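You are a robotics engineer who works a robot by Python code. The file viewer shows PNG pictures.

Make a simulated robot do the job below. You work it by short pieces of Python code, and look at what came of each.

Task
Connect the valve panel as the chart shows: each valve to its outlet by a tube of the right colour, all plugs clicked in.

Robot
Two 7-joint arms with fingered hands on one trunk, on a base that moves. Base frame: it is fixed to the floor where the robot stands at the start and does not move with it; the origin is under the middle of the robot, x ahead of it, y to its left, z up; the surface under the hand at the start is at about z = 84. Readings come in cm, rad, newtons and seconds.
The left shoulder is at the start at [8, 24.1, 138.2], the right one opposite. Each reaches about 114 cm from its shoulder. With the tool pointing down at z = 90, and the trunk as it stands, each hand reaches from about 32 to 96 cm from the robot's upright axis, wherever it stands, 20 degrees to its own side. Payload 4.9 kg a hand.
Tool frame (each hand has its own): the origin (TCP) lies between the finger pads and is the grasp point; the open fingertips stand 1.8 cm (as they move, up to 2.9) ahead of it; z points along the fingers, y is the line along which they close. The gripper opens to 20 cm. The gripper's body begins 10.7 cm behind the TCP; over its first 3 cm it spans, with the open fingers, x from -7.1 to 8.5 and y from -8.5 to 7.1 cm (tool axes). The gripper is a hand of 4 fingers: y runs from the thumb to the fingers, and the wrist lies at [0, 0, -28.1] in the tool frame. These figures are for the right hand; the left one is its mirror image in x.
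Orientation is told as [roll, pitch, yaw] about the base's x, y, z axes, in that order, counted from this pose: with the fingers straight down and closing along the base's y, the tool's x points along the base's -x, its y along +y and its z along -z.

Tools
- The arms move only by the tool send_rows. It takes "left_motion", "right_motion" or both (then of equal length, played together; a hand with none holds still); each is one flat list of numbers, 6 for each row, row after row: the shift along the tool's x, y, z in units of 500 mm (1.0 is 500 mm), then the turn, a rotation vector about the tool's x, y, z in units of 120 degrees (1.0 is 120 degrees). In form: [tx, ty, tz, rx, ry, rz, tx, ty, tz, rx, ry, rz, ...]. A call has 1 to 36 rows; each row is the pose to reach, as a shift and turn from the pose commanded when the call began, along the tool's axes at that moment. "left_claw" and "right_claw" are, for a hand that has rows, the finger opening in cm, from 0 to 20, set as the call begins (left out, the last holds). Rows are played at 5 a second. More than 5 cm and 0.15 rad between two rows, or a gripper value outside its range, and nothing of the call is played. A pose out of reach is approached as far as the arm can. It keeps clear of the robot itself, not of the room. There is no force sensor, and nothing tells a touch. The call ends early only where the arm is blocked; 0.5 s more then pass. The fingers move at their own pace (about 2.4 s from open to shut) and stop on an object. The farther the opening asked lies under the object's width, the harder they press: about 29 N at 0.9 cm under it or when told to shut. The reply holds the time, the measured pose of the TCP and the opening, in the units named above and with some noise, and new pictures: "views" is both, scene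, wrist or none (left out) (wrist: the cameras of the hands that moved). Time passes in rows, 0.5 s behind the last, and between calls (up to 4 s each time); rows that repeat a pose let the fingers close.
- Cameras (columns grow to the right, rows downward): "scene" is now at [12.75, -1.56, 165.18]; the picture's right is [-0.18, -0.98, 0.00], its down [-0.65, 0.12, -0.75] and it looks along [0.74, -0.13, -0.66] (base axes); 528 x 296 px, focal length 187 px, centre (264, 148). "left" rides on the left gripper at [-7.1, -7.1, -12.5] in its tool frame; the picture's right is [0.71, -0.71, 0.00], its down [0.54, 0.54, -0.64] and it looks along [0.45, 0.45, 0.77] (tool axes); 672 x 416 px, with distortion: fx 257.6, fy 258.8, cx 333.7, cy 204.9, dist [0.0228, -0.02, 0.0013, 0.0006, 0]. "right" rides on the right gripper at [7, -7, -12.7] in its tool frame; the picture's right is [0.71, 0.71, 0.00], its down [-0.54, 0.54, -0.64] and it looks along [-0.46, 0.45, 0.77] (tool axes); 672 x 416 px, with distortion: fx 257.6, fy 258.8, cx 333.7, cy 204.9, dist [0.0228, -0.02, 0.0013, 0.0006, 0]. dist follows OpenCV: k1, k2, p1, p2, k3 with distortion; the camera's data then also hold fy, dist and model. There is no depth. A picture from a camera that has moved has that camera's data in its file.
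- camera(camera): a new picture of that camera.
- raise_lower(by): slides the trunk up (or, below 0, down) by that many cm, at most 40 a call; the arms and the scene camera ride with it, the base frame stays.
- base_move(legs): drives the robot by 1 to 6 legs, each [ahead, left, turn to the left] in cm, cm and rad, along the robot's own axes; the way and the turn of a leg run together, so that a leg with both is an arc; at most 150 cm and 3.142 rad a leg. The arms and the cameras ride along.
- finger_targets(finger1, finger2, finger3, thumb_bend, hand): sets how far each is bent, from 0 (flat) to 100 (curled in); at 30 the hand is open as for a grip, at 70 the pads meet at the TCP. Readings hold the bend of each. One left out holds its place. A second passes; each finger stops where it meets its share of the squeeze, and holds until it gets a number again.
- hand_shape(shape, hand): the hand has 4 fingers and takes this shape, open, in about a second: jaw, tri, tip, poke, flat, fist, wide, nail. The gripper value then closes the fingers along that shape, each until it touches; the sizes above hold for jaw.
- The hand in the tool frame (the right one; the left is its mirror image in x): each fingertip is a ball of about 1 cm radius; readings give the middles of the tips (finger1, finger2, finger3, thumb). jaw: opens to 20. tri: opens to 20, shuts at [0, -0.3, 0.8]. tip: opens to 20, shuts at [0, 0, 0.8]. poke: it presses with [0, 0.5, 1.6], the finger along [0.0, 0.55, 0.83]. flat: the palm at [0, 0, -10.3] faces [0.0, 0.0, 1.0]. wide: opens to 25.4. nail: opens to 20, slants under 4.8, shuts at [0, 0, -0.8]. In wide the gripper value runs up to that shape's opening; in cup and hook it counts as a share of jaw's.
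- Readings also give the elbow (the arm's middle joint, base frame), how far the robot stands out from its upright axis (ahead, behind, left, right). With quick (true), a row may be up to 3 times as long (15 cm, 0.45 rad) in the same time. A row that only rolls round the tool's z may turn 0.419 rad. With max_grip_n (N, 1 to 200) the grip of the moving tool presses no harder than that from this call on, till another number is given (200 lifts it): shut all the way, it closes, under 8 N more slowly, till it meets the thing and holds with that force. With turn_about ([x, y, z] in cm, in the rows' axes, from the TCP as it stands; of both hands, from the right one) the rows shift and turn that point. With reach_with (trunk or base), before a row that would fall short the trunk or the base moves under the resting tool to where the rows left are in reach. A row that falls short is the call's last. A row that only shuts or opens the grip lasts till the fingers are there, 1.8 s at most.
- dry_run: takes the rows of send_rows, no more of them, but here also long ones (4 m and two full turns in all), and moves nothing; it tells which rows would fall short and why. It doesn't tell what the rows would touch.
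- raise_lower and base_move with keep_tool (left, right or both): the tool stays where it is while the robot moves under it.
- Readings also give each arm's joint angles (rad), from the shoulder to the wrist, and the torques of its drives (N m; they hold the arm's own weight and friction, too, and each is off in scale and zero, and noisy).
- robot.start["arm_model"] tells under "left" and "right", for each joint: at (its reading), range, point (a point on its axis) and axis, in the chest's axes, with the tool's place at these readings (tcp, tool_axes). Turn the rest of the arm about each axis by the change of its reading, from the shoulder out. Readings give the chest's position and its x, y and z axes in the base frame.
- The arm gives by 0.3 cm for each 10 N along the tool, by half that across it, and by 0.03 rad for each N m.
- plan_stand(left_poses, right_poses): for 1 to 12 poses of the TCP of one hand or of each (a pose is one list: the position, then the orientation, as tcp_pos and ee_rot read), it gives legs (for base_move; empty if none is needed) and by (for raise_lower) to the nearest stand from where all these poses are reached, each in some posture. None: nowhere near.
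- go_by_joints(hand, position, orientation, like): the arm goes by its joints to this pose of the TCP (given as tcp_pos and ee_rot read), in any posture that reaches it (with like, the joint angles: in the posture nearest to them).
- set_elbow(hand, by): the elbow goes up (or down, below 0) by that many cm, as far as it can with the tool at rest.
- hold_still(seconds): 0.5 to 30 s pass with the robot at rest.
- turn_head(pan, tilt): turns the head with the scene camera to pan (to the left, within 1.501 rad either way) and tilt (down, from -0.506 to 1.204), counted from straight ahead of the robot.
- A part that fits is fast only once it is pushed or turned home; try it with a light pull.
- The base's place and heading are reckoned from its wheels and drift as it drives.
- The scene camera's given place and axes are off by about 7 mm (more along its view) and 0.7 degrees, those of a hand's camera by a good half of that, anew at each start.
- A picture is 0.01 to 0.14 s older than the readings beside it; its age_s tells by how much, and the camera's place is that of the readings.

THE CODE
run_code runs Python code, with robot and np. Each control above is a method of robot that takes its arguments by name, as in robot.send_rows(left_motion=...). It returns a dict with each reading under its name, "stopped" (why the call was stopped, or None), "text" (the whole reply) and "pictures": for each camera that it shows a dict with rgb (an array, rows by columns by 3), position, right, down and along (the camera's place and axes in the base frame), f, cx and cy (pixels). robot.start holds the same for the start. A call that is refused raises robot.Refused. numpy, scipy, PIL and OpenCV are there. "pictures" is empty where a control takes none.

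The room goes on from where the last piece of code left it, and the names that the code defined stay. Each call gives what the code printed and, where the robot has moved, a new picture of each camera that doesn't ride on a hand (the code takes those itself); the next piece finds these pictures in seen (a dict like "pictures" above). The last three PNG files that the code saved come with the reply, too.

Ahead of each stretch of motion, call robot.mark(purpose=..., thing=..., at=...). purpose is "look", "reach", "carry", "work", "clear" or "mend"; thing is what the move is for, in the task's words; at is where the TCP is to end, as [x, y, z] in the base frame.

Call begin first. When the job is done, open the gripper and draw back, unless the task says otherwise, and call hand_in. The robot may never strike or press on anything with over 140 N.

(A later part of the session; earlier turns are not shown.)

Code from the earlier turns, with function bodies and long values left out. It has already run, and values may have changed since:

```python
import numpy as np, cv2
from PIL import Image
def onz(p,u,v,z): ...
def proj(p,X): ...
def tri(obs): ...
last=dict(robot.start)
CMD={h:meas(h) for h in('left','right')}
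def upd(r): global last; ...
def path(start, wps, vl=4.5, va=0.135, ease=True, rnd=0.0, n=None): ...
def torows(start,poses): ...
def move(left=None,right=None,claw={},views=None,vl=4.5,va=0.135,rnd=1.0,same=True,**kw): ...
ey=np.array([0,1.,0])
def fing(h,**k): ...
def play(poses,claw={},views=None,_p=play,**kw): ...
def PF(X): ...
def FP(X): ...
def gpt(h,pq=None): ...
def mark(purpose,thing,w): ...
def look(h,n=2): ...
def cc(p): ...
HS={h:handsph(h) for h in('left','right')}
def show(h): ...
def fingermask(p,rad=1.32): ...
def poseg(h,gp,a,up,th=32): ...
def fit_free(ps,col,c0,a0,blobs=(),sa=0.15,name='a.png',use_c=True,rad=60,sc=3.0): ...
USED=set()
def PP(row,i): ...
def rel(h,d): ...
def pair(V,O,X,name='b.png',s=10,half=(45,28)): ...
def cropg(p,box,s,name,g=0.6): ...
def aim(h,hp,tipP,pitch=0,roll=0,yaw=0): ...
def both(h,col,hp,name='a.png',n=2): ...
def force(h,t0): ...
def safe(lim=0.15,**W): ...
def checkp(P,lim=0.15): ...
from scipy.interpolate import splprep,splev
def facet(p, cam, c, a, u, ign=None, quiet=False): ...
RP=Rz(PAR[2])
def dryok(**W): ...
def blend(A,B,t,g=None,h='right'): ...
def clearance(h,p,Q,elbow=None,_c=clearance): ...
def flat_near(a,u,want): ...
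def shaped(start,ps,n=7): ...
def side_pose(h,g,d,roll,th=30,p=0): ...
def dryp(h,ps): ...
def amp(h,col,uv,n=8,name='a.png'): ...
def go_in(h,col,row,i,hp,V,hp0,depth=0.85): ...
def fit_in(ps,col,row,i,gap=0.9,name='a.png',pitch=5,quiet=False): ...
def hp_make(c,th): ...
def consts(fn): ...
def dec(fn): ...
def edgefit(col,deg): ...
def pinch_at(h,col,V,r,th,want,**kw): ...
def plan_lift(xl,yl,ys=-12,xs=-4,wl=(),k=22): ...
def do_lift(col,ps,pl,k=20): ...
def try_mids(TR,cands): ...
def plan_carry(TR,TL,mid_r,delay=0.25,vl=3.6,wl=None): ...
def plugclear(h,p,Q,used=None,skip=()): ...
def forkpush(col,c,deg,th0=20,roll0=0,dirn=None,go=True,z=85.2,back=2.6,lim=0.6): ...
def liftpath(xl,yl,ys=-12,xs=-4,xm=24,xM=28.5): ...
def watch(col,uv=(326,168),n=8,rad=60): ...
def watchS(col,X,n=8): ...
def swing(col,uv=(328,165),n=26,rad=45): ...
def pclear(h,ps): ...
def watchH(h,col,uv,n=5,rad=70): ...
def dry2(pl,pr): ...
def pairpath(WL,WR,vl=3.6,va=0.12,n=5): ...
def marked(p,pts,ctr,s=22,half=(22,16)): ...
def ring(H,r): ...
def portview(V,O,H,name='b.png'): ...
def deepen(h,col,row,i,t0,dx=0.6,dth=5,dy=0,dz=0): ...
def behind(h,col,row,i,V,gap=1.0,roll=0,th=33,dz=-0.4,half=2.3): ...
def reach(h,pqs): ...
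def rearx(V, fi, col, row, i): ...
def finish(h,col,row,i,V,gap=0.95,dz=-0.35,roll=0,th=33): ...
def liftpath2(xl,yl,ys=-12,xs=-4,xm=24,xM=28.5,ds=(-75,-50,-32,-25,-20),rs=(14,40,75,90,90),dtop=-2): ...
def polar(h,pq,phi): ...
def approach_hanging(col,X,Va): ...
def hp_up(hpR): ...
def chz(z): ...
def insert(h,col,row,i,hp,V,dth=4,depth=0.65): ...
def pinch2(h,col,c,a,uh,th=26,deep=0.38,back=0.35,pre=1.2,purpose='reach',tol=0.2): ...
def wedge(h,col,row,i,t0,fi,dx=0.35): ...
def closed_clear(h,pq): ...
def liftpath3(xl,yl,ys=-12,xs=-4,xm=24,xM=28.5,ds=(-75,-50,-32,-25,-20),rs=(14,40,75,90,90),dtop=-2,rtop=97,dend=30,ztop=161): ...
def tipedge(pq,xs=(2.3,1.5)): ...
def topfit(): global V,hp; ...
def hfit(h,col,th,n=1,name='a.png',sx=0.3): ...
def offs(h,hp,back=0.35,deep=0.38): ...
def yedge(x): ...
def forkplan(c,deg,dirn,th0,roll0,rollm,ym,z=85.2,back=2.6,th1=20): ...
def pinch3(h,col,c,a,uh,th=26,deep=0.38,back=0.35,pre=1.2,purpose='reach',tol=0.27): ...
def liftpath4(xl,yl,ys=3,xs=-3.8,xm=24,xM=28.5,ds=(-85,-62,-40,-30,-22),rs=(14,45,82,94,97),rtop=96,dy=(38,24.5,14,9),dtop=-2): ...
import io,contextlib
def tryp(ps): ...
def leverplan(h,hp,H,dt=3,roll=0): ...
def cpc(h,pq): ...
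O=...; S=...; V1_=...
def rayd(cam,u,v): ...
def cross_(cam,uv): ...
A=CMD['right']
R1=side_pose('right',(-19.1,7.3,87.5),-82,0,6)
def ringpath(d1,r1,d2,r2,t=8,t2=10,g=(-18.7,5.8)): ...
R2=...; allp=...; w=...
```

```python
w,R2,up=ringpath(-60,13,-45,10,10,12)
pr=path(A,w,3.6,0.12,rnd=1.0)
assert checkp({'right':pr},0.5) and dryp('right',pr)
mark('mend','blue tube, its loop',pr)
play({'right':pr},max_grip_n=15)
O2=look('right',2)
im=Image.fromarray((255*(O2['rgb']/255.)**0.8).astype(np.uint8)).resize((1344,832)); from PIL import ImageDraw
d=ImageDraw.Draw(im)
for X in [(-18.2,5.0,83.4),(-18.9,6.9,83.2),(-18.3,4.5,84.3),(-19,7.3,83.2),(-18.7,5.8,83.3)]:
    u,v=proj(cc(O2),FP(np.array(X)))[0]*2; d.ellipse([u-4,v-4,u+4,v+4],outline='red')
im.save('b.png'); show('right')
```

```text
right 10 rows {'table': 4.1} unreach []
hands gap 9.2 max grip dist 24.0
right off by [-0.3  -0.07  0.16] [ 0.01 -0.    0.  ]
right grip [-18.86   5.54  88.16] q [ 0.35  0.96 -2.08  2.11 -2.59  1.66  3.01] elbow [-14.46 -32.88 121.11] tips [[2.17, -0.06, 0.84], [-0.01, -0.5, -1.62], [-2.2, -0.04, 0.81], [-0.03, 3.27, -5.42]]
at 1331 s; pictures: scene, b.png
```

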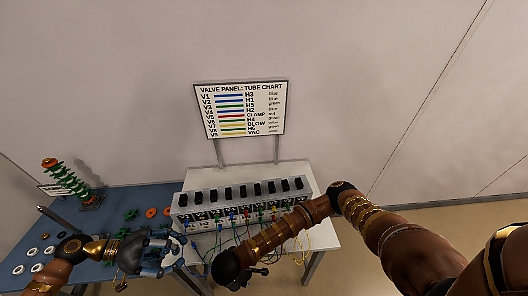

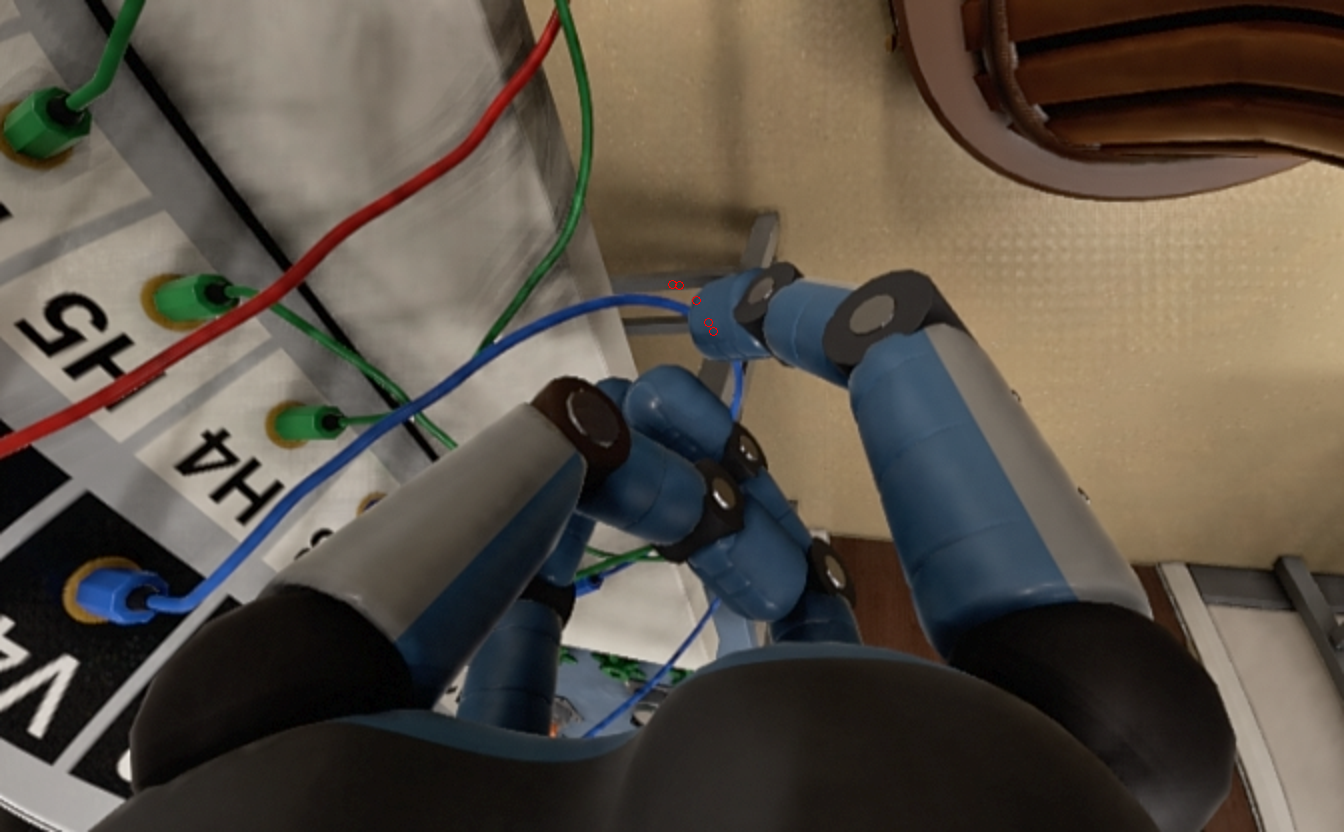

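```python
sc=np.array([(480,360),(520,333),(560,315),(600,303),(640,299),(688,311),(725,338),(739,370),(738,400),(735,418)])/2
tck,_=splprep(sc.T,s=0.3); SC=np.array(splev(np.linspace(0,1,200),tck)).T
S0=S; S=cc(O2); RS=np.array([rayd(S,*q) for q in SC])
for uv in [(640,325),(690,340),(732,368),(718,390)]: print(uv,cross_(cc(O),np.array(uv)/2))
for uv in [(435,285),(458,303)]: print('L',uv,cross_(cc(V1_),np.array(uv)/1.5))
S=S0
for uv in [(590,230),(612,290),(638,365)]: print('edge',PF(onz(cc(O2),uv[0]/2,uv[1]/2,84.1)))
```

```text
(640, 325) [(np.int64(127), array([-12.9,  13.7,  69.7]))]
(690, 340) [(np.int64(105), array([-15.5,   7. ,  80.4]))]
(732, 368) [(np.int64(6), array([-16.1,   2. ,  91.9])), (np.int64(98), array([-17.6,   4.2,  85.8]))]
(718, 390) [(np.int64(138), array([-18.9,   6.8,  83.2]))]
L (435, 285) [(np.int64(143), array([-19.1,   7.2,  83.1]))]
L (458, 303) [(np.int64(113), array([-18.1,   4.9,  84.8]))]
edge [-15.75   2.05  84.1 ]
edge [-15.72   4.46  84.1 ]
edge [-15.61   8.07  84.1 ]
at 1331 s; pictures: none, as the robot has not moved
```

```python
R1b=side_pose('right',(-19.7,6.7,85.5),-60,13,10); R2=side_pose('right',(-19.7,6.7,81.8),-60,13,10)
def edgeclear(pq):
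    C=np.array([PF(x) for x in pq[0]+HS['right'][:,:3]@pq[1].T]); d=np.hypot(np.maximum(-15.7-C[:,0],0),np.maximum(C[:,2]-84.1,0))-HS['right'][:,3]; return d.min().round(2)
print(edgeclear(R2),dryok(right=[R1b,R2]))
assert edgeclear(R2)>-0.5 and dryok(right=[R1b,R2])
mark('mend','blue tube, its loop',[R2])
t0=np.array(last['right_joint torques'])
move(right=[R1b,R2],vl=1.5,rnd=0.6,max_grip_n=15)
O3=look('right',1); print(force('right',t0))
fing('right',finger1=70.3,finger3=70.3)
O4=look('right',1)
Image.fromarray(np.hstack([(255*(p_['rgb'][90:290,230:450]/255.)**0.7).astype(np.uint8) for p_ in (O3,O4)])).resize((1320,600),Image.BICUBIC).save('b.png')
```

```text
-0.22 True
right off by [-0.22 -0.03  0.29] [0. 0. 0.]
[-1.6  0.4  0.3]
right [70.0, 80.0, 69.0, 100.0] [[1.04, 0.02, 0.78], [0.0, -0.37, -1.47], [-1.15, -0.01, 0.79], [-0.06, 3.3, -5.26]] 5.52
at 1335 s; pictures: scene, b.png
```

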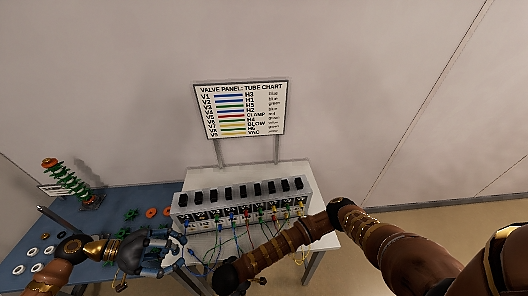

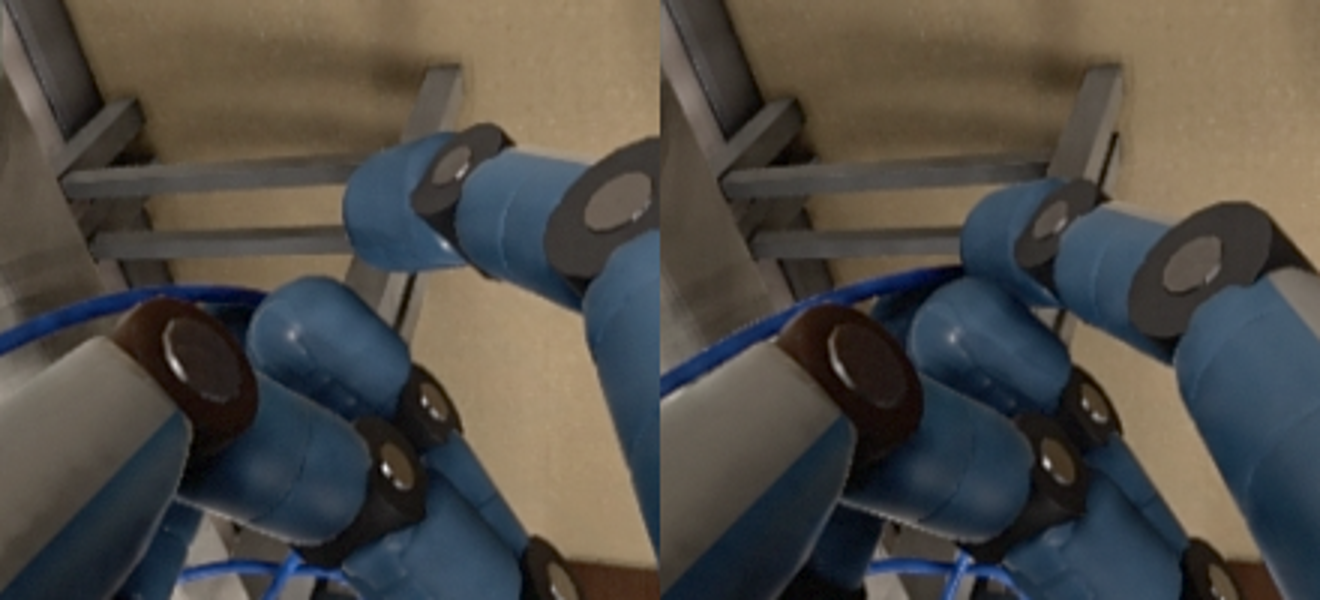

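```python
up=[side_pose('right',(-21.8,9.5,87),-56,8,10),side_pose('right',(-20.5,11,99),-50,5,8)]
up2=[side_pose('right',(-16.5,10.5,109),-44,5,6),side_pose('right',(-11.8,9,114.8),-40,5,5)]
allp=path(CMD['right'],up+up2,2.2,0.1,rnd=1.0)
assert checkp({'right':allp},0.5) and reach('right',allp)
pr=path(CMD['right'],up,2.2,0.1,rnd=1.0)
mark('mend','blue tube, lift it by its loop',pr)
play({'right':pr},max_grip_n=15)
O4=look('right',1); V=look('left',1); print(last['right_fingertips'])
Image.fromarray(np.vstack([(255*(p_['rgb']/255.)**0.7).astype(np.uint8) for p_ in (O4,V)])).resize((1008,1248)).save('b.png')
```

```text
right 18 rows {'table': 2.1} unreach []
hands gap 5.4 max grip dist 27.3
right off by [-0.26 -0.25  0.13] [ 0.01 -0.    0.  ]
[[1.04, 0.02, 0.78], [0.05, -0.53, -1.52], [-1.15, -0.01, 0.79], [-0.06, 3.3, -5.26]]
at 1337 s; pictures: scene, b.png
```

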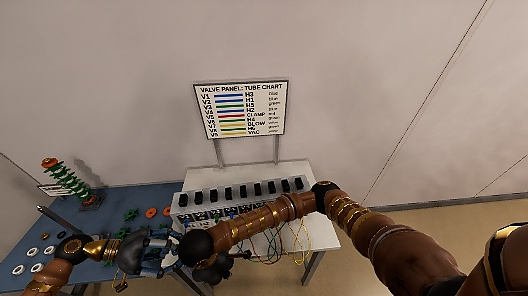

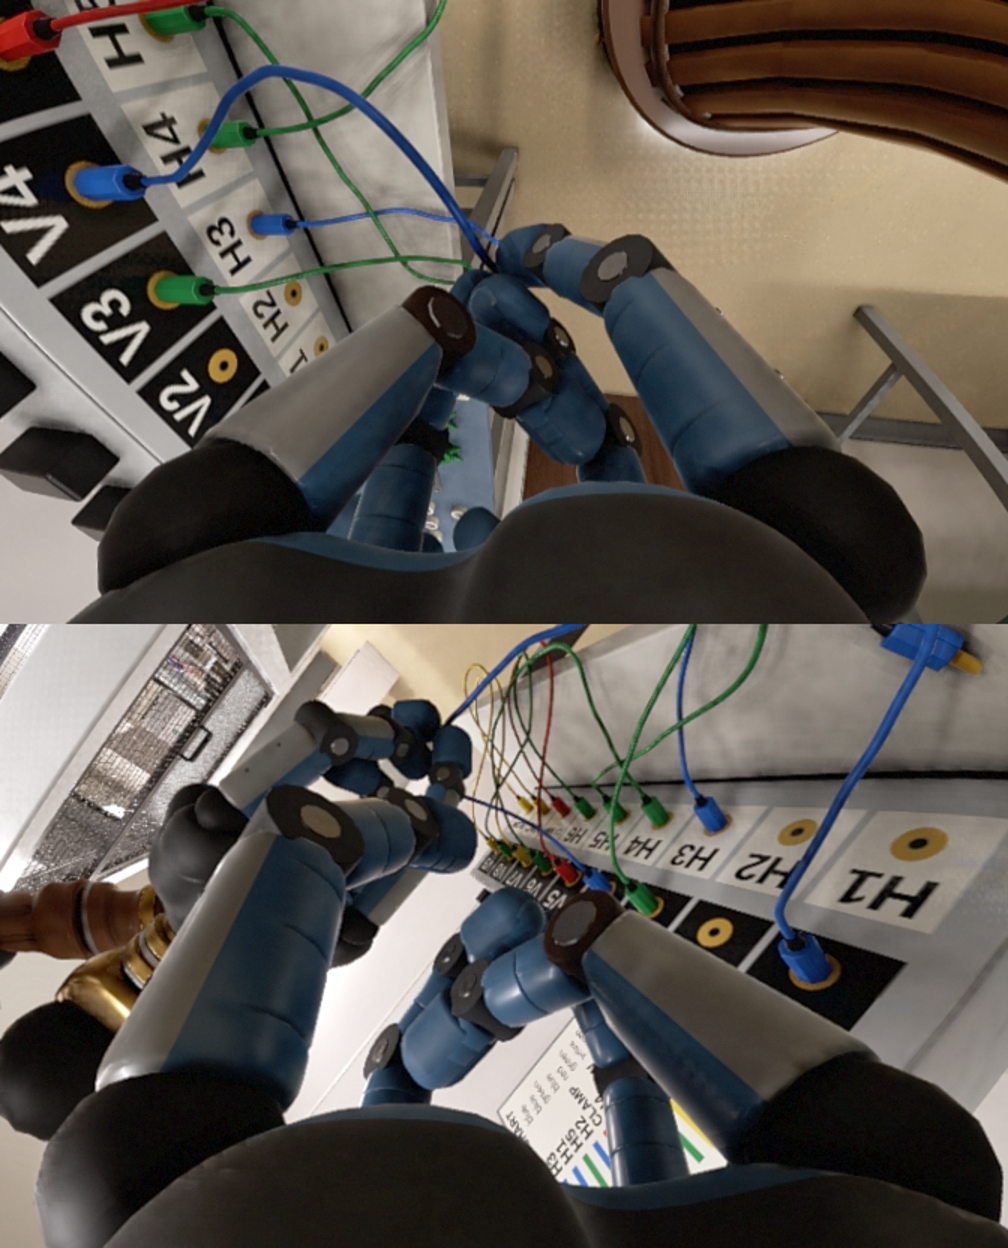

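```python
pr=shaped(CMD['right'],path(CMD['right'],up2,1.6,0.1,rnd=1.0,ease=False),5)
assert checkp({'right':pr},0.5) and reach('right',pr)
mark('mend','blue tube, lift it by its loop',pr)
play({'right':pr},max_grip_n=15)
upd(robot.hold_still(seconds=2))
O4=look('right',1); V=look('left',1); print(last['right_fingertips'])
Image.fromarray(np.vstack([(255*(p_['rgb']/255.)**0.7).astype(np.uint8) for p_ in (O4,V)])).resize((1008,1248)).save('b.png')
```

```text
right 16 rows {} unreach []
hands gap 5.6 max grip dist 17.8
right off by [-0.38 -0.28  0.22] [ 0.01  0.   -0.  ]
[[1.04, 0.02, 0.78], [0.0, -0.49, -1.54], [-1.03, 0.05, 0.9], [0.0, 3.35, -5.27]]
at 1343 s; pictures: scene, b.png
```

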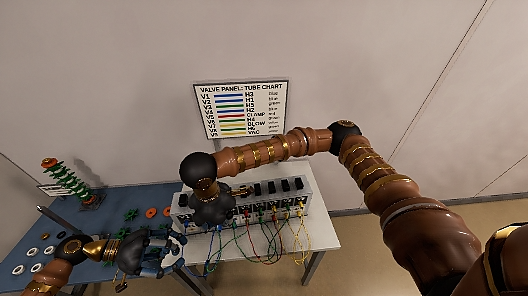

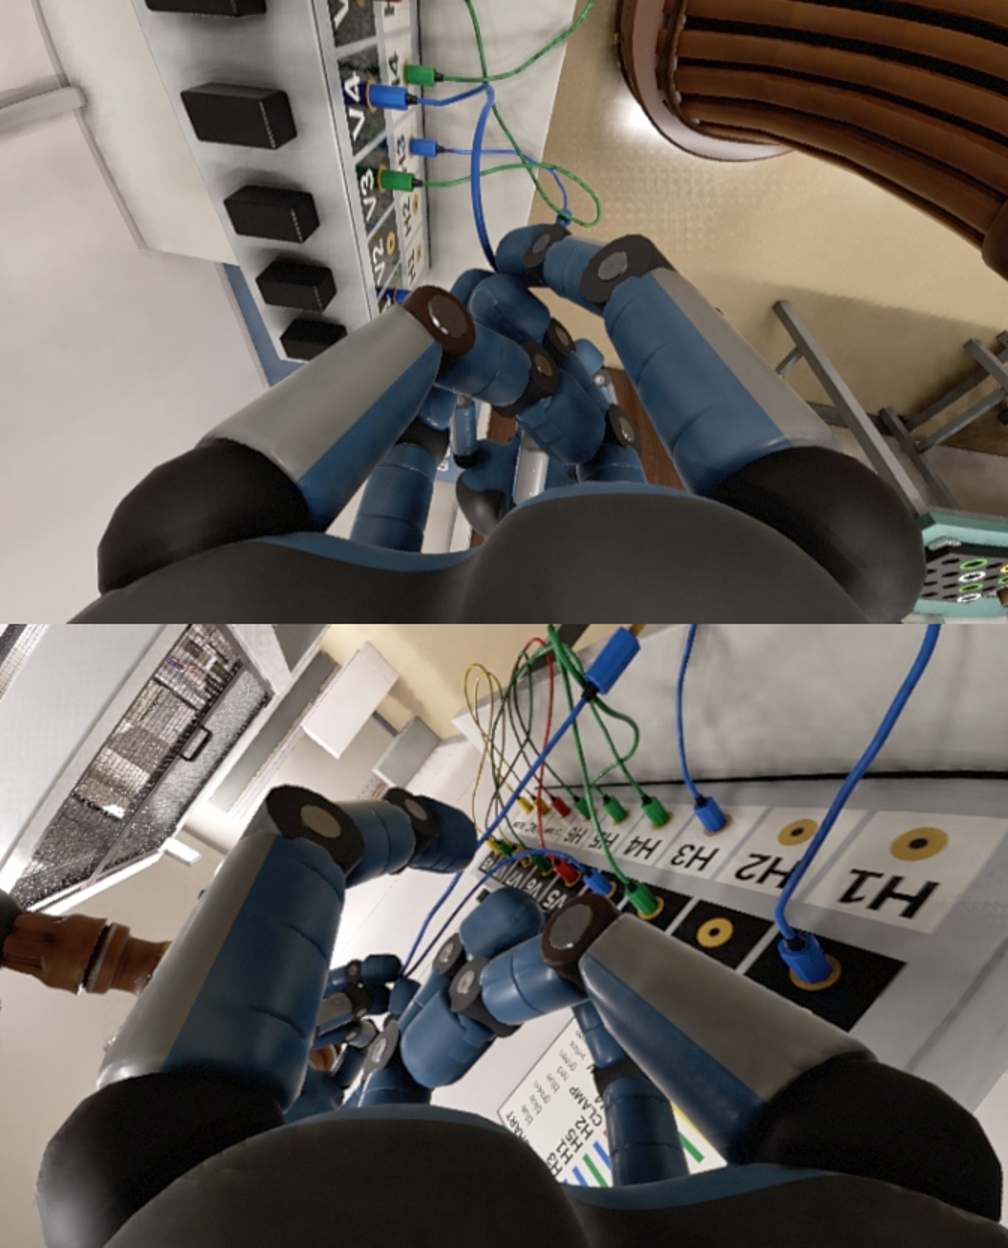

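```python
X,res=tri([(cc(V),612/1.5,(662-624)/1.5),(cc(O4),565/1.5,218/1.5)]); print(PF(X),res)
r=fit_free([V],'blue',PF(X),(0,0,-1),sa=0.3,sc=0.8,use_c=True,rad=25)
# slack side
sc=np.array([(418,99),(445,103),(470,97),(488,90),(484,115),(476,160),(477,205),(486,250),(496,272)])/1.5
tck,_=splprep(sc.T,s=0.0,k=1); SC=np.array(splev(np.linspace(0,1,300),tck)).T
S0=S; S=cc(O4); RS=np.array([rayd(S,*q) for q in SC])
for uv in [(575,862),(550,852),(520,856),(490,878),(460,912),(430,948),(407,972)]: print(uv,cross_(cc(V),(uv[0]/1.5,(uv[1]-624)/1.5)))
S=S0
```

```text
[-16.43  17.26  91.63] [array([-1.4, -1.5]), array([-1.1,  0.1])]
blue [-16.31  17.42  91.78] a [-0.09  0.19 -0.98] u [-0.18  0.96  0.2 ] rms 0.16 n 82 sd [0.13 0.22 0.17] [0.5 6.5 2.7]
(575, 862) [(np.int64(15), array([-4.5,  6.3, 97.6])), (np.int64(227), array([-8.6, 13.8, 99.4]))]
(550, 852) [(np.int64(50), array([-6.9,  5.8, 98.5])), (np.int64(154), array([-8.3,  8.9, 99.1]))]
(520, 856) [(np.int64(74), array([ -8.5,   4.8, 100.4])), (np.int64(106), array([ -8.9,   5.7, 100.5]))]
(490, 878) [(np.int64(78), array([ -9.2,   4. , 103.6])), (np.int64(96), array([ -9.4,   4.5, 103.7]))]
(460, 912) [(np.int64(64), array([ -9.2,   3.4, 107.9])), (np.int64(127), array([ -9.7,   4.7, 107.8]))]
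(430, 948) [(np.int64(36), array([ -9.1,   2.6, 112.5])), (np.int64(182), array([-10.2,   5.5, 111.9]))]
(407, 972) [(np.int64(9), array([ -9.1,   1.8, 115.9])), (np.int64(242), array([-10.8,   6.5, 114.5]))]
at 1343 s; pictures: a.png
```

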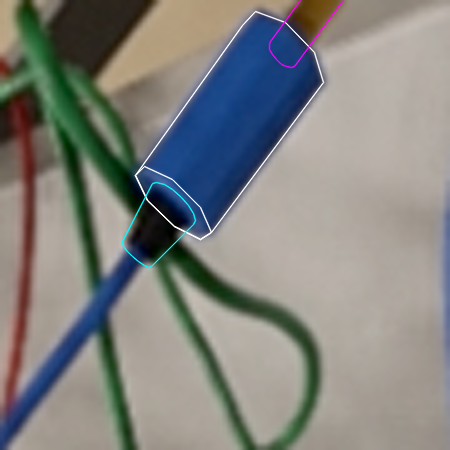

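```python
sc=np.array([(418,183),(455,181),(490,172),(530,165),(560,168),(585,183),(599,205),(597,220),(582,225),(562,212),(545,192),(530,168),(510,140)])/1.5
tck,_=splprep(sc.T,s=0.0,k=1); SC=np.array(splev(np.linspace(0,1,300),tck)).T
S0=S; S=cc(O4); RS=np.array([rayd(S,*q) for q in SC])
for uv in [(612,860),(595,800),(580,730),(562,670),(551,630),(565,660),(590,697),(625,720),(637,748)]: print(uv,cross_(cc(V),(uv[0]/1.5,(uv[1]-624)/1.5)))
S=S0
cropg(O4,(300,80,430,180),7,'a.png',g=0.7); cropg(V,(330,0,470,130),6,'b.png',g=0.7)
print([ (k,round(v,1)) for k,v in clearance('left',*poseg('left',r[0],r[1],(0,1,0),26)).items() if v<9], reach('left',[poseg('left',r[0],r[1],(0,1,0),26)]))
```

```text
(612, 860) [(np.int64(25), array([-5.5, 12.5, 97. ]))]
(595, 800) [(np.int64(70), array([-9.5, 11.9, 94.8]))]
(580, 730) [(np.int64(111), array([-13.7,  11.9,  92.5])), (np.int64(240), array([-14.4,  14.2,  93.6]))]
(562, 670) [(np.int64(145), array([-17.2,  13.1,  91.6])), (np.int64(202), array([-17.9,  16.7,  93.6]))]
(551, 630) [(np.int64(170), array([-19.3,  14.9,  91.8])), (np.int64(187), array([-19.5,  16.5,  92.7]))]
(565, 660) [(np.int64(147), array([-17.5,  13.3,  91.3])), (np.int64(201), array([-18.1,  16.9,  93.3]))]
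(590, 697) [(np.int64(120), array([-14.7,  12.5,  90.9])), (np.int64(226), array([-15.6,  15.7,  92.7]))]
(625, 720) [(np.int64(95), array([-11.9,  12.9,  90.2])), (np.int64(275), array([-11.8,  12.7,  90.1]))]
(637, 748) [(np.int64(78), array([-10.1,  13.2,  90.9]))]
[('panel', np.float64(8.1)), ('table', np.float64(6.4))] True
at 1343 s; pictures: scene, a.png, b.png
```

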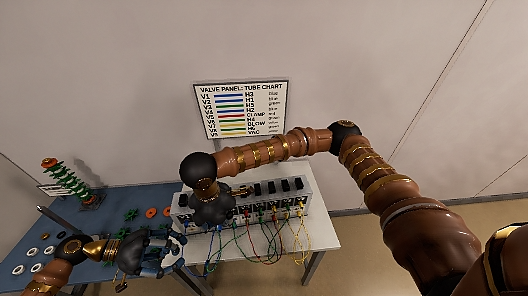

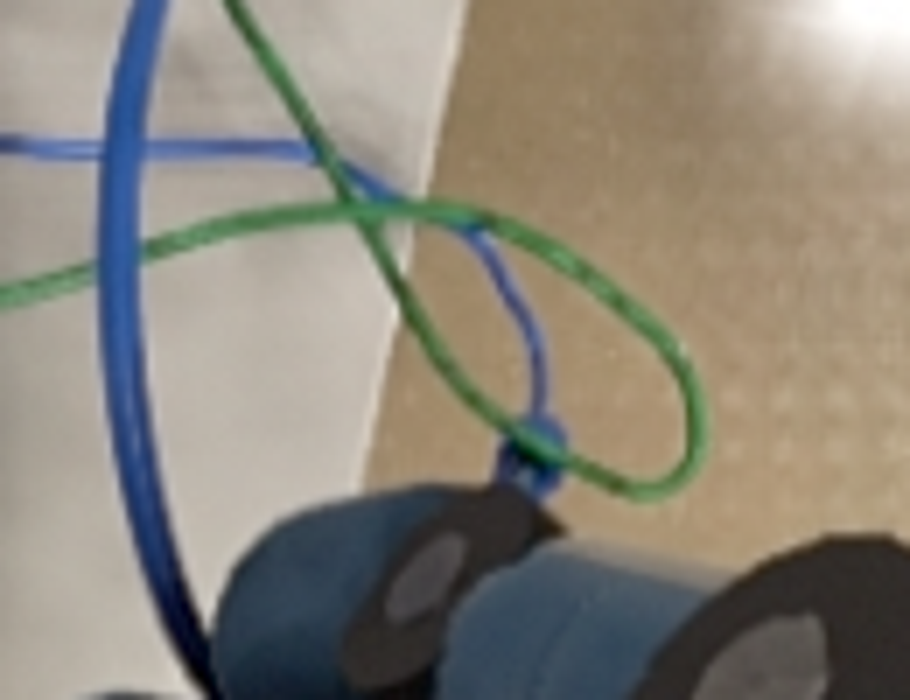

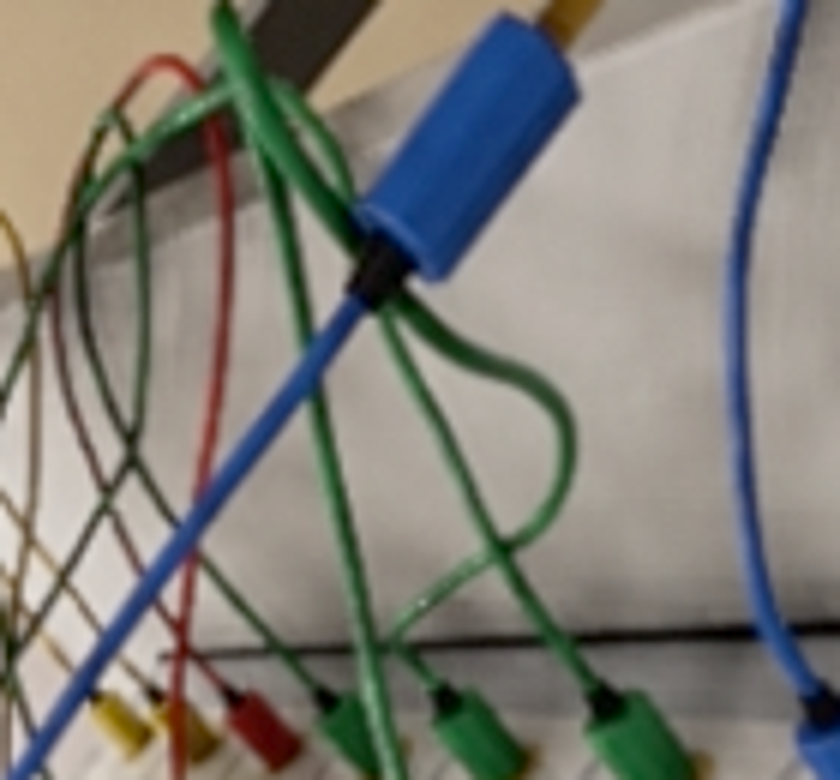

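```python
c0=r[0]; a0=np.array([-0.06,0.12,-0.99]); a0/=np.linalg.norm(a0)
uh=np.array([-0.15,0.98,0.13])
w=[poseg('left',c0+np.array([-0.3,3.1,0.7]),a0,uh,28)]
safe(0.5,left=w); assert dryok(left=w); print(pclear('left',path(CMD['left'],w)))
mark('mend','blue tube, its plug',w)
move(left=w,vl=2.4,max_grip_n=15)
Vk=watchH('left','blue',(326,164),n=2,rad=28); O=look('right',1)
r=fit_free([Vk],'blue',c0,r[1],sa=0.2,sc=0.8,use_c=True,rad=28)
c,a,u=r
u2=facet(Vk,cc(Vk),FP(c),RP@a,RP@u,fingermask(Vk))
print('flats',flat_near(a,u,ey),flat_near(a,u2[0]@RP,ey))
Image.fromarray((255*(Vk['rgb']/255.)**0.7).astype(np.uint8)).resize((1344,832)).save('b.png')
```

```text
left 4 rows {} unreach [] end [ 90 120]
hands gap 13.3 max grip dist 26.2
{(1, 0): (5.5, 2.2)}
[[323.2, 161.6], [323.3, 161.6]]
blue [-16.58  17.58  91.58] a [-0.07  0.18 -0.98] u [0.05 0.98 0.17] rms 0.18 n 117 sd [0.06 0.18 0.05] [0.4 2.  7.1]
facet: turn -9.4 contrast 5.3 rows 4
flats [0.05 0.98 0.17] [-0.11  0.98  0.18]
at 1345 s; pictures: scene, a.png, b.png
```

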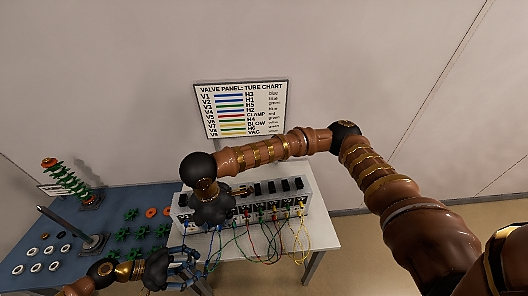

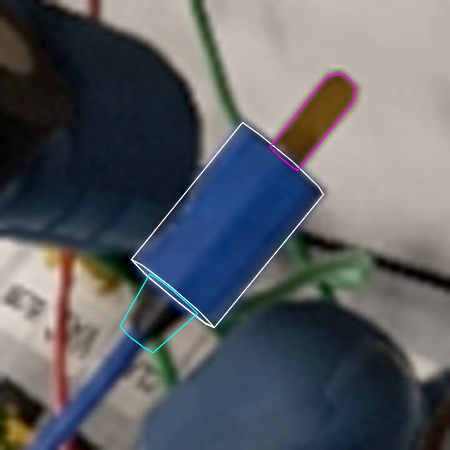

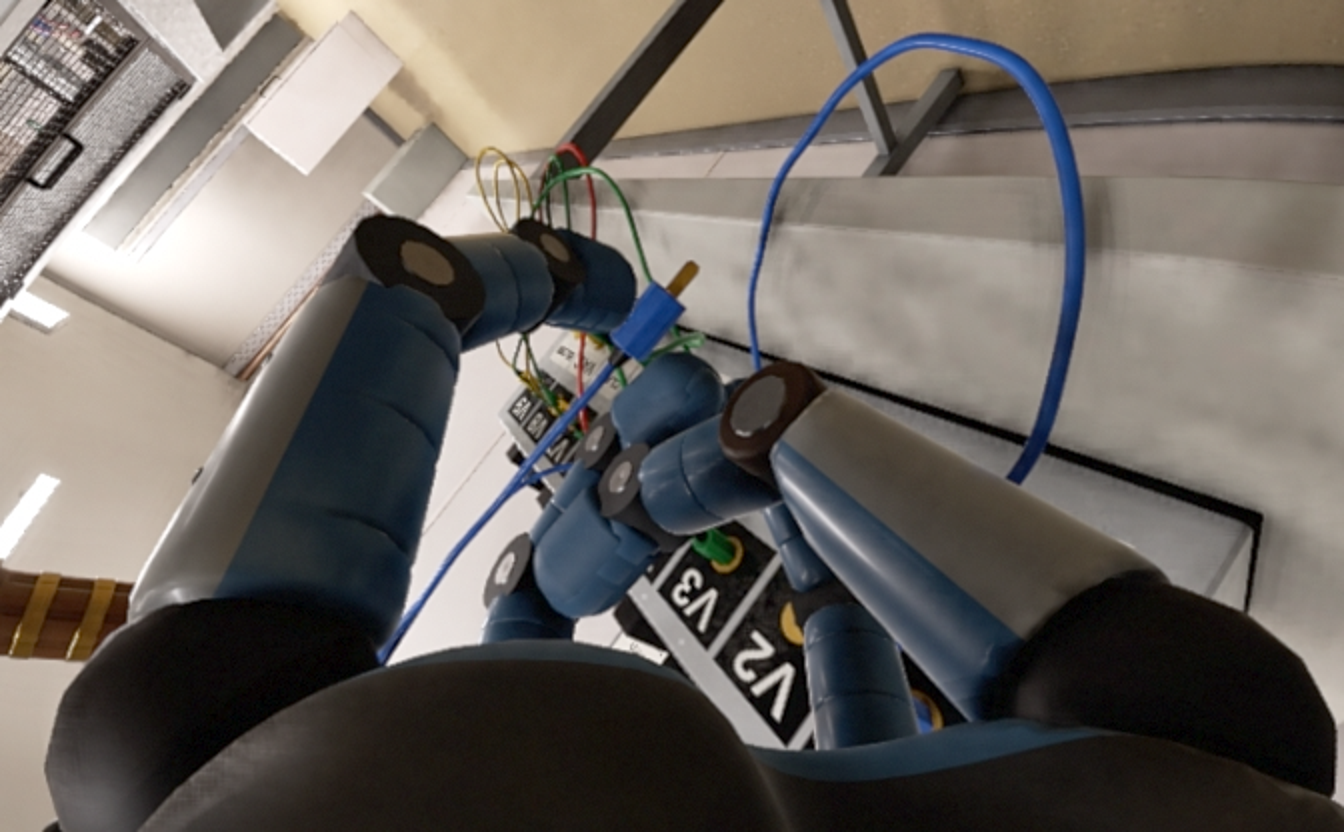

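```python
hpL=pinch3('left','blue',c,a,(-0.08,0.98,0.18),th=27,deep=0.36,back=0.35,purpose='mend')
V=look('left',1); O=look('right',1)
Image.fromarray(np.hstack([(255*(p_['rgb'][80:260,230:450]/255.)**0.7).astype(np.uint8) for p_ in (V,O)])).resize((1320,540),Image.BICUBIC).save('c.png')
```

```text
left 1 rows {} unreach [] end [ 70 120]
hands gap 15.5 max grip dist 25.3
left c [-0.11 -0.23  1.01] tip [-0.24 -2.68  2.13] theta 24.5 yaw 2.7 spin 5 pinch behind/above 0.27 0.14 rms 0.17 n 142 sd [0.04 0.03 0.1 ] [0.6 1.3]
offset x,along,up -0.1 -0.05 -0.45
left c [-0.26 -0.35  0.82] tip [-0.42 -2.79  1.95] theta 24.8 yaw 3.5 spin 6 pinch behind/above 0.31 -0.06 rms 0.19 n 147 sd [0.05 0.04 0.12] [0.6 1.3]
offset x,along,up -0.24 -0.01 -0.24
left [67.0, 81.0, 67.0, 100.0] [[-1.62, -0.04, 0.77], [0.01, -0.44, -1.57], [1.74, 0.0, 0.87], [-0.07, 3.31, -5.44]] 5.71
spacing 3.18 [-1.62 -0.17  1.12] [1.55 0.06 0.98]
left c [ 0.01 -0.42  1.22] tip [ 0.23 -2.97  2.07] theta 18.4 yaw -4.7 spin 0 pinch behind/above 0.4 0.05 rms 0.23 n 116 sd [0.05 0.03 0.12] [0.7 1.5]
at 1352 s; pictures: scene, b.png, c.png
```

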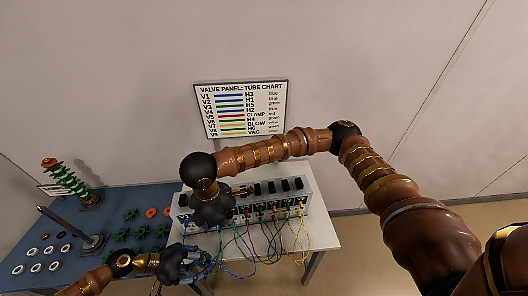

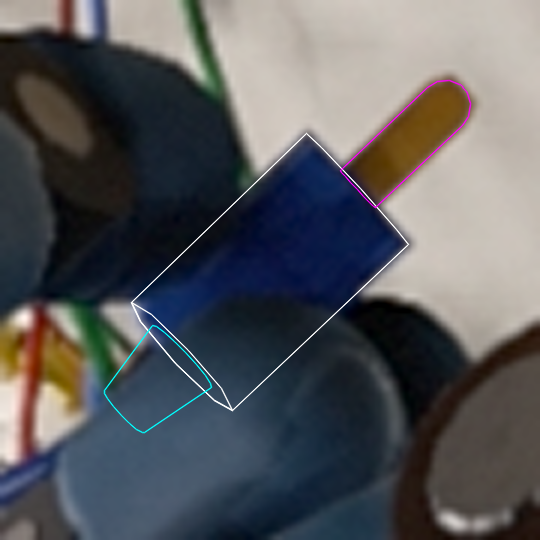

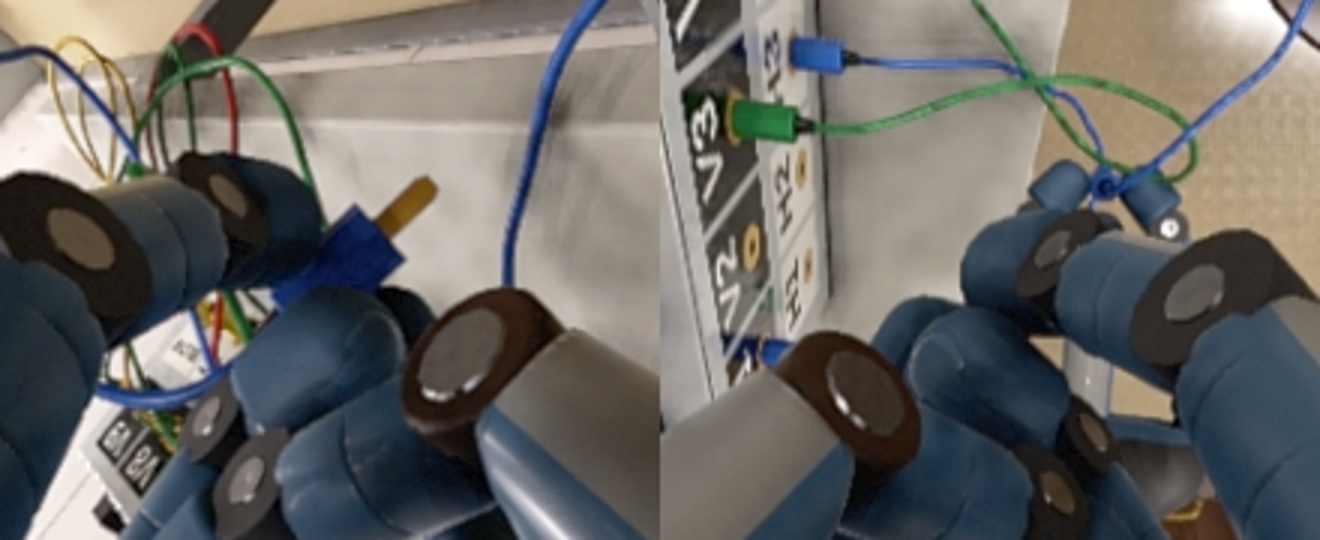

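```python
H=PP(0,1)
hpE=hp_make([0.0,-0.42,1.15],14)
T=aim('left',hpE,H+[-1.4,0,0],pitch=28-14)
TR=side_pose('right',(-13,H[1]-18,99.5),0,0,18)
A=CMD['right'];B=CMD['left']; gT=gpt('left',T)
WR=[blend(A,TR,0.35,g=(-12.5,4,112)),blend(A,TR,0.75,g=(-13,1.5,104)),TR,TR]
WL=[blend(B,T,0.12,g=(-16.3,20,95.5),h='left'),blend(B,T,0.6,g=(-12,20.2,97),h='left'),blend(B,T,0.95,g=gT+[-1.2,0,3.4],h='left'),T]
pl,pr,ok=pairpath(WL,WR,n=3,vl=3.6); print(gT)
if ok:
    mark('carry','blue tube to H2',pl)
    play({'left':pl,'right':pr},max_grip_n=15)
    print(last['left_fingertips'])
    hp,V,O=both('left','blue',hpE,n=1); portview(V,O,H)
    print(H); show('left')
```

```text
left 23 rows {'panel': 2.9, 'valves': 5.1, 'table': 3.4} unreach []
right 23 rows {} unreach []
hands gap 3.8 max grip dist 24.4
True True {(1, 2): (2.8, -1.0), (1, 0): (3.8, -0.4), (0, 2): (1.7, 1.3)} {}
[-4.55 19.16 88.48]
[[-1.62, -0.17, 1.12], [-0.01, -0.61, -1.7], [1.57, -0.03, 1.04], [-0.02, 3.27, -5.37]]
left tip [-1.4  19.22 88.79] yaw -2.3 pitch 10.5 | tool tip [ 0.09 -3.    2.05] theta 17.5 behind 0.36 rms 0.27 [114, 57]
[ 0.   19.16 89.02]
left grip [-4.52 19.38 88.47] q [ 0.89  1.33 -2.39  2.21  0.29 -1.2  -1.33] elbow [-20.71  55.45 134.38] tips [[-1.62, -0.17, 1.12], [-0.01, -0.61, -1.7], [1.57, -0.03, 1.04], [-0.02, 3.27, -5.37]]
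at 1357 s; pictures: scene, a.png, b.png
```

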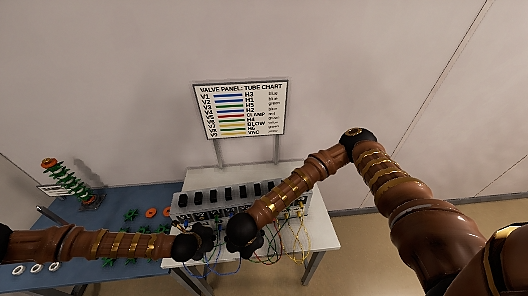

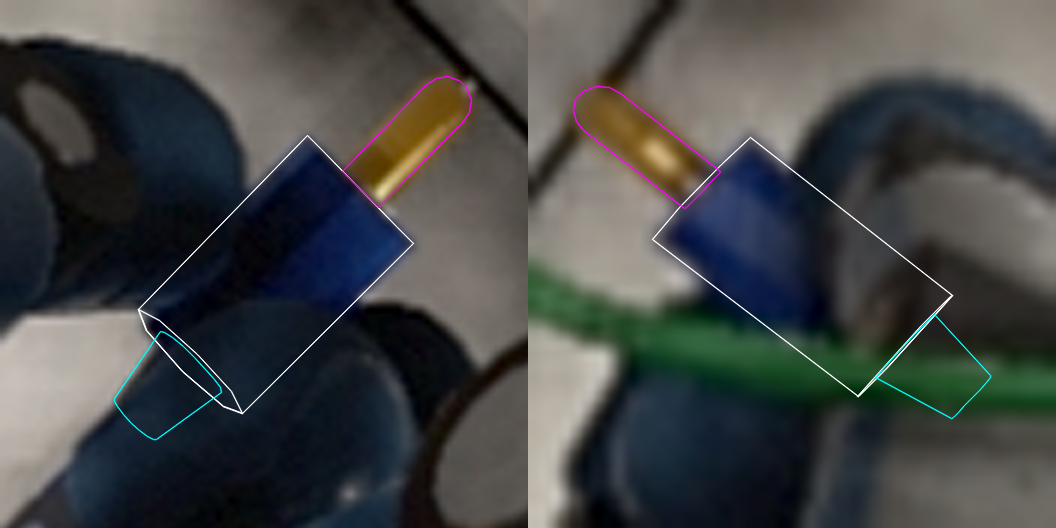

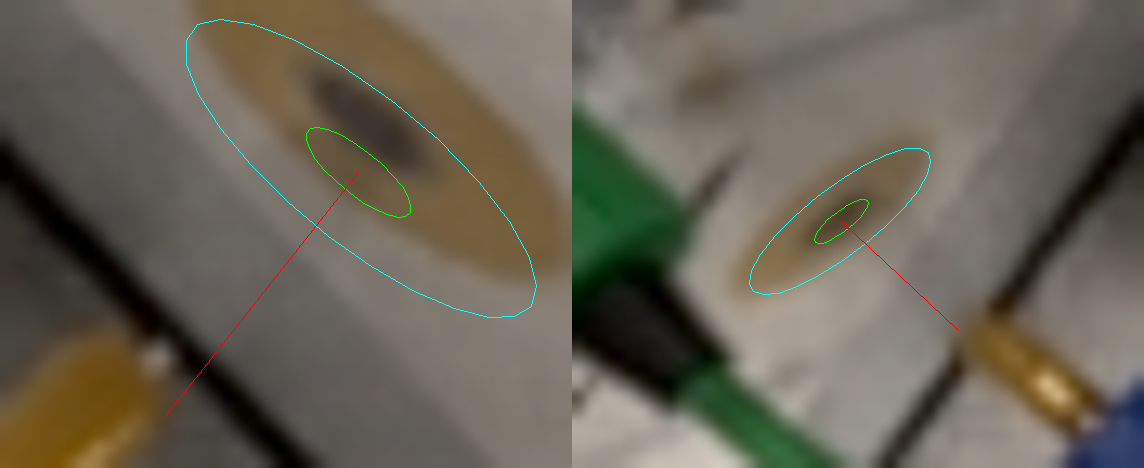

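```python
t0=np.array(last['left_joint torques'])
fi,V,O=go_in('left','blue',0,1,hp,V,hp,depth=0.75)
print(force('left',t0),last['left_fingertips'])
```

```text
left tip [-1.42 19.26 88.87] yaw -2.1 pitch 10.4 | tool tip [ 0.05 -3.03  1.97] theta 17.6 behind 0.36 rms 0.25 [115]
left 1 rows {'panel': 0.9, 'valves': 2.9, 'table': 4.2} unreach [] end [ 30 120]
hands gap 5.0 max grip dist 23.0
gap 1.09 yaw 1.4 pitch 1.1 rear [-3.59 19.07 88.95] grip pt [-2.58 19.03 89.32] rms 0.13 [24, 8] shift [-0.02  0.01 -0.03]
[[-1.62, -0.03, 1.13], [-0.01, -0.61, -1.7], [1.52, 0.16, 1.02], [-0.02, 3.27, -5.37]] [-2.4  19.1  89.41] [-2.4  18.98 89.37]
[1.2 0.2 0.2] [[-1.62, -0.03, 1.13], [-0.01, -0.61, -1.7], [1.52, 0.16, 1.02], [-0.02, 3.27, -5.37]]
at 1359 s; pictures: scene, a.png, b.png
```

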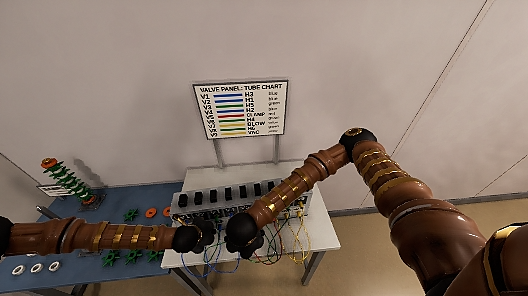

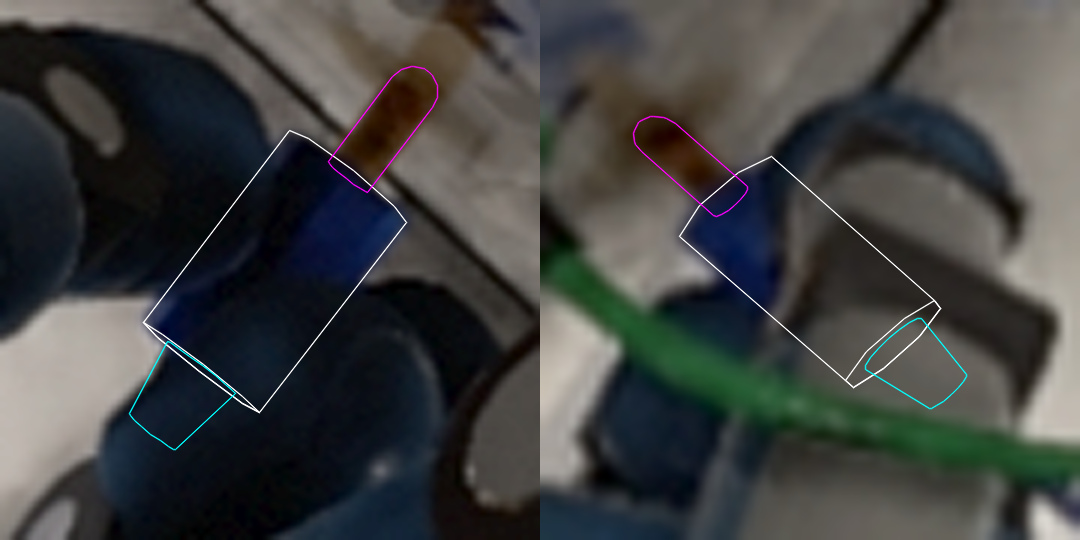

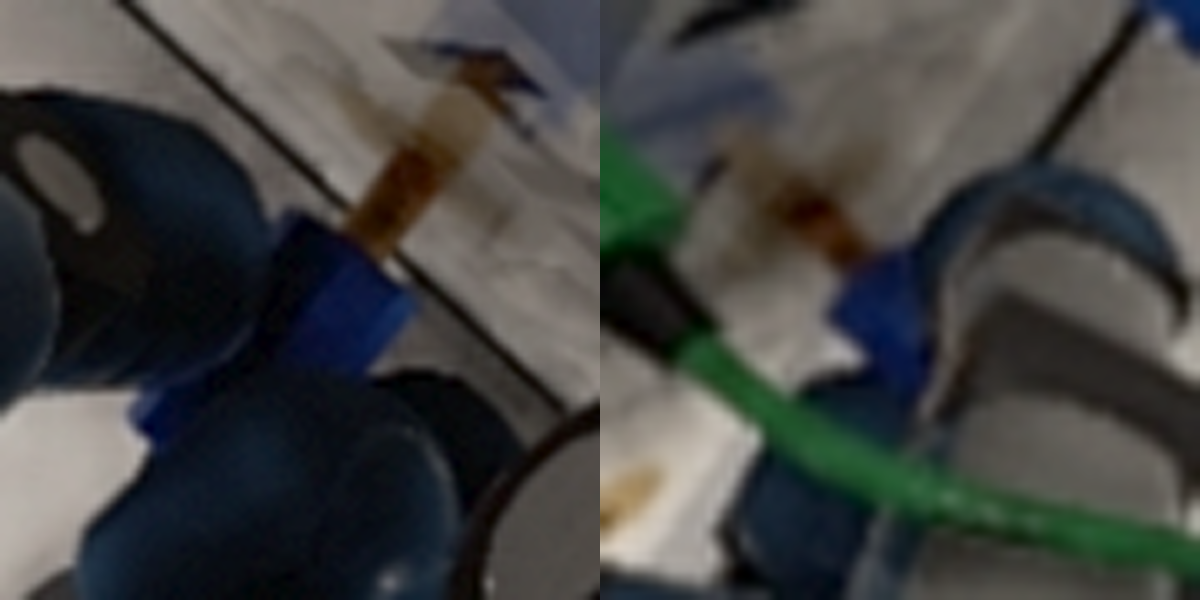

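```python
w=[rel('left',(0.24,0.05,-0.28))]; safe(0.1,left=w)
mark('work','blue tube, plug in H2',w); move(left=w,vl=0.3,max_grip_n=15)
F=force('left',t0); V=look('left',1);O=look('right',1)
fi=fit_in([V,O],'blue',0,1,gap=1.0,pitch=3); print(F,last['left_fingertips']); pair(V,O,H+[-1.5,0,0])
assert fi['gap']<1.06 and F[0]>2.0
fi,V,O=finish('left','blue',0,1,V,gap=1.0,th=31)
print(sorted(USED))
```

```text
left 1 rows {'panel': 0.6, 'valves': 2.7, 'table': 4.0} unreach [] end [ 30 120]
hands gap 5.3 max grip dist 23.3
gap 1.08 yaw -0.9 pitch 7.0 rear [-3.56 19.21 88.58] grip pt [-2.31 19.1  89.08] rms 0.26 [16, 6] shift [-0.04  0.04 -0.  ]
[ 1.4  0.8 -0. ] [[-1.46, -0.02, 1.05], [-0.01, -0.61, -1.7], [1.35, 0.11, 1.01], [-0.02, 3.27, -5.37]]
Traceback (most recent call last):
  File "code414", line 5, in <module>
    assert fi['gap']<1.06 and F[0]>2.0
           ^^^^^^^^^^^^^^^^^^^^^^^^^^^
AssertionError
at 1360 s; pictures: scene, a.png, b.png
```

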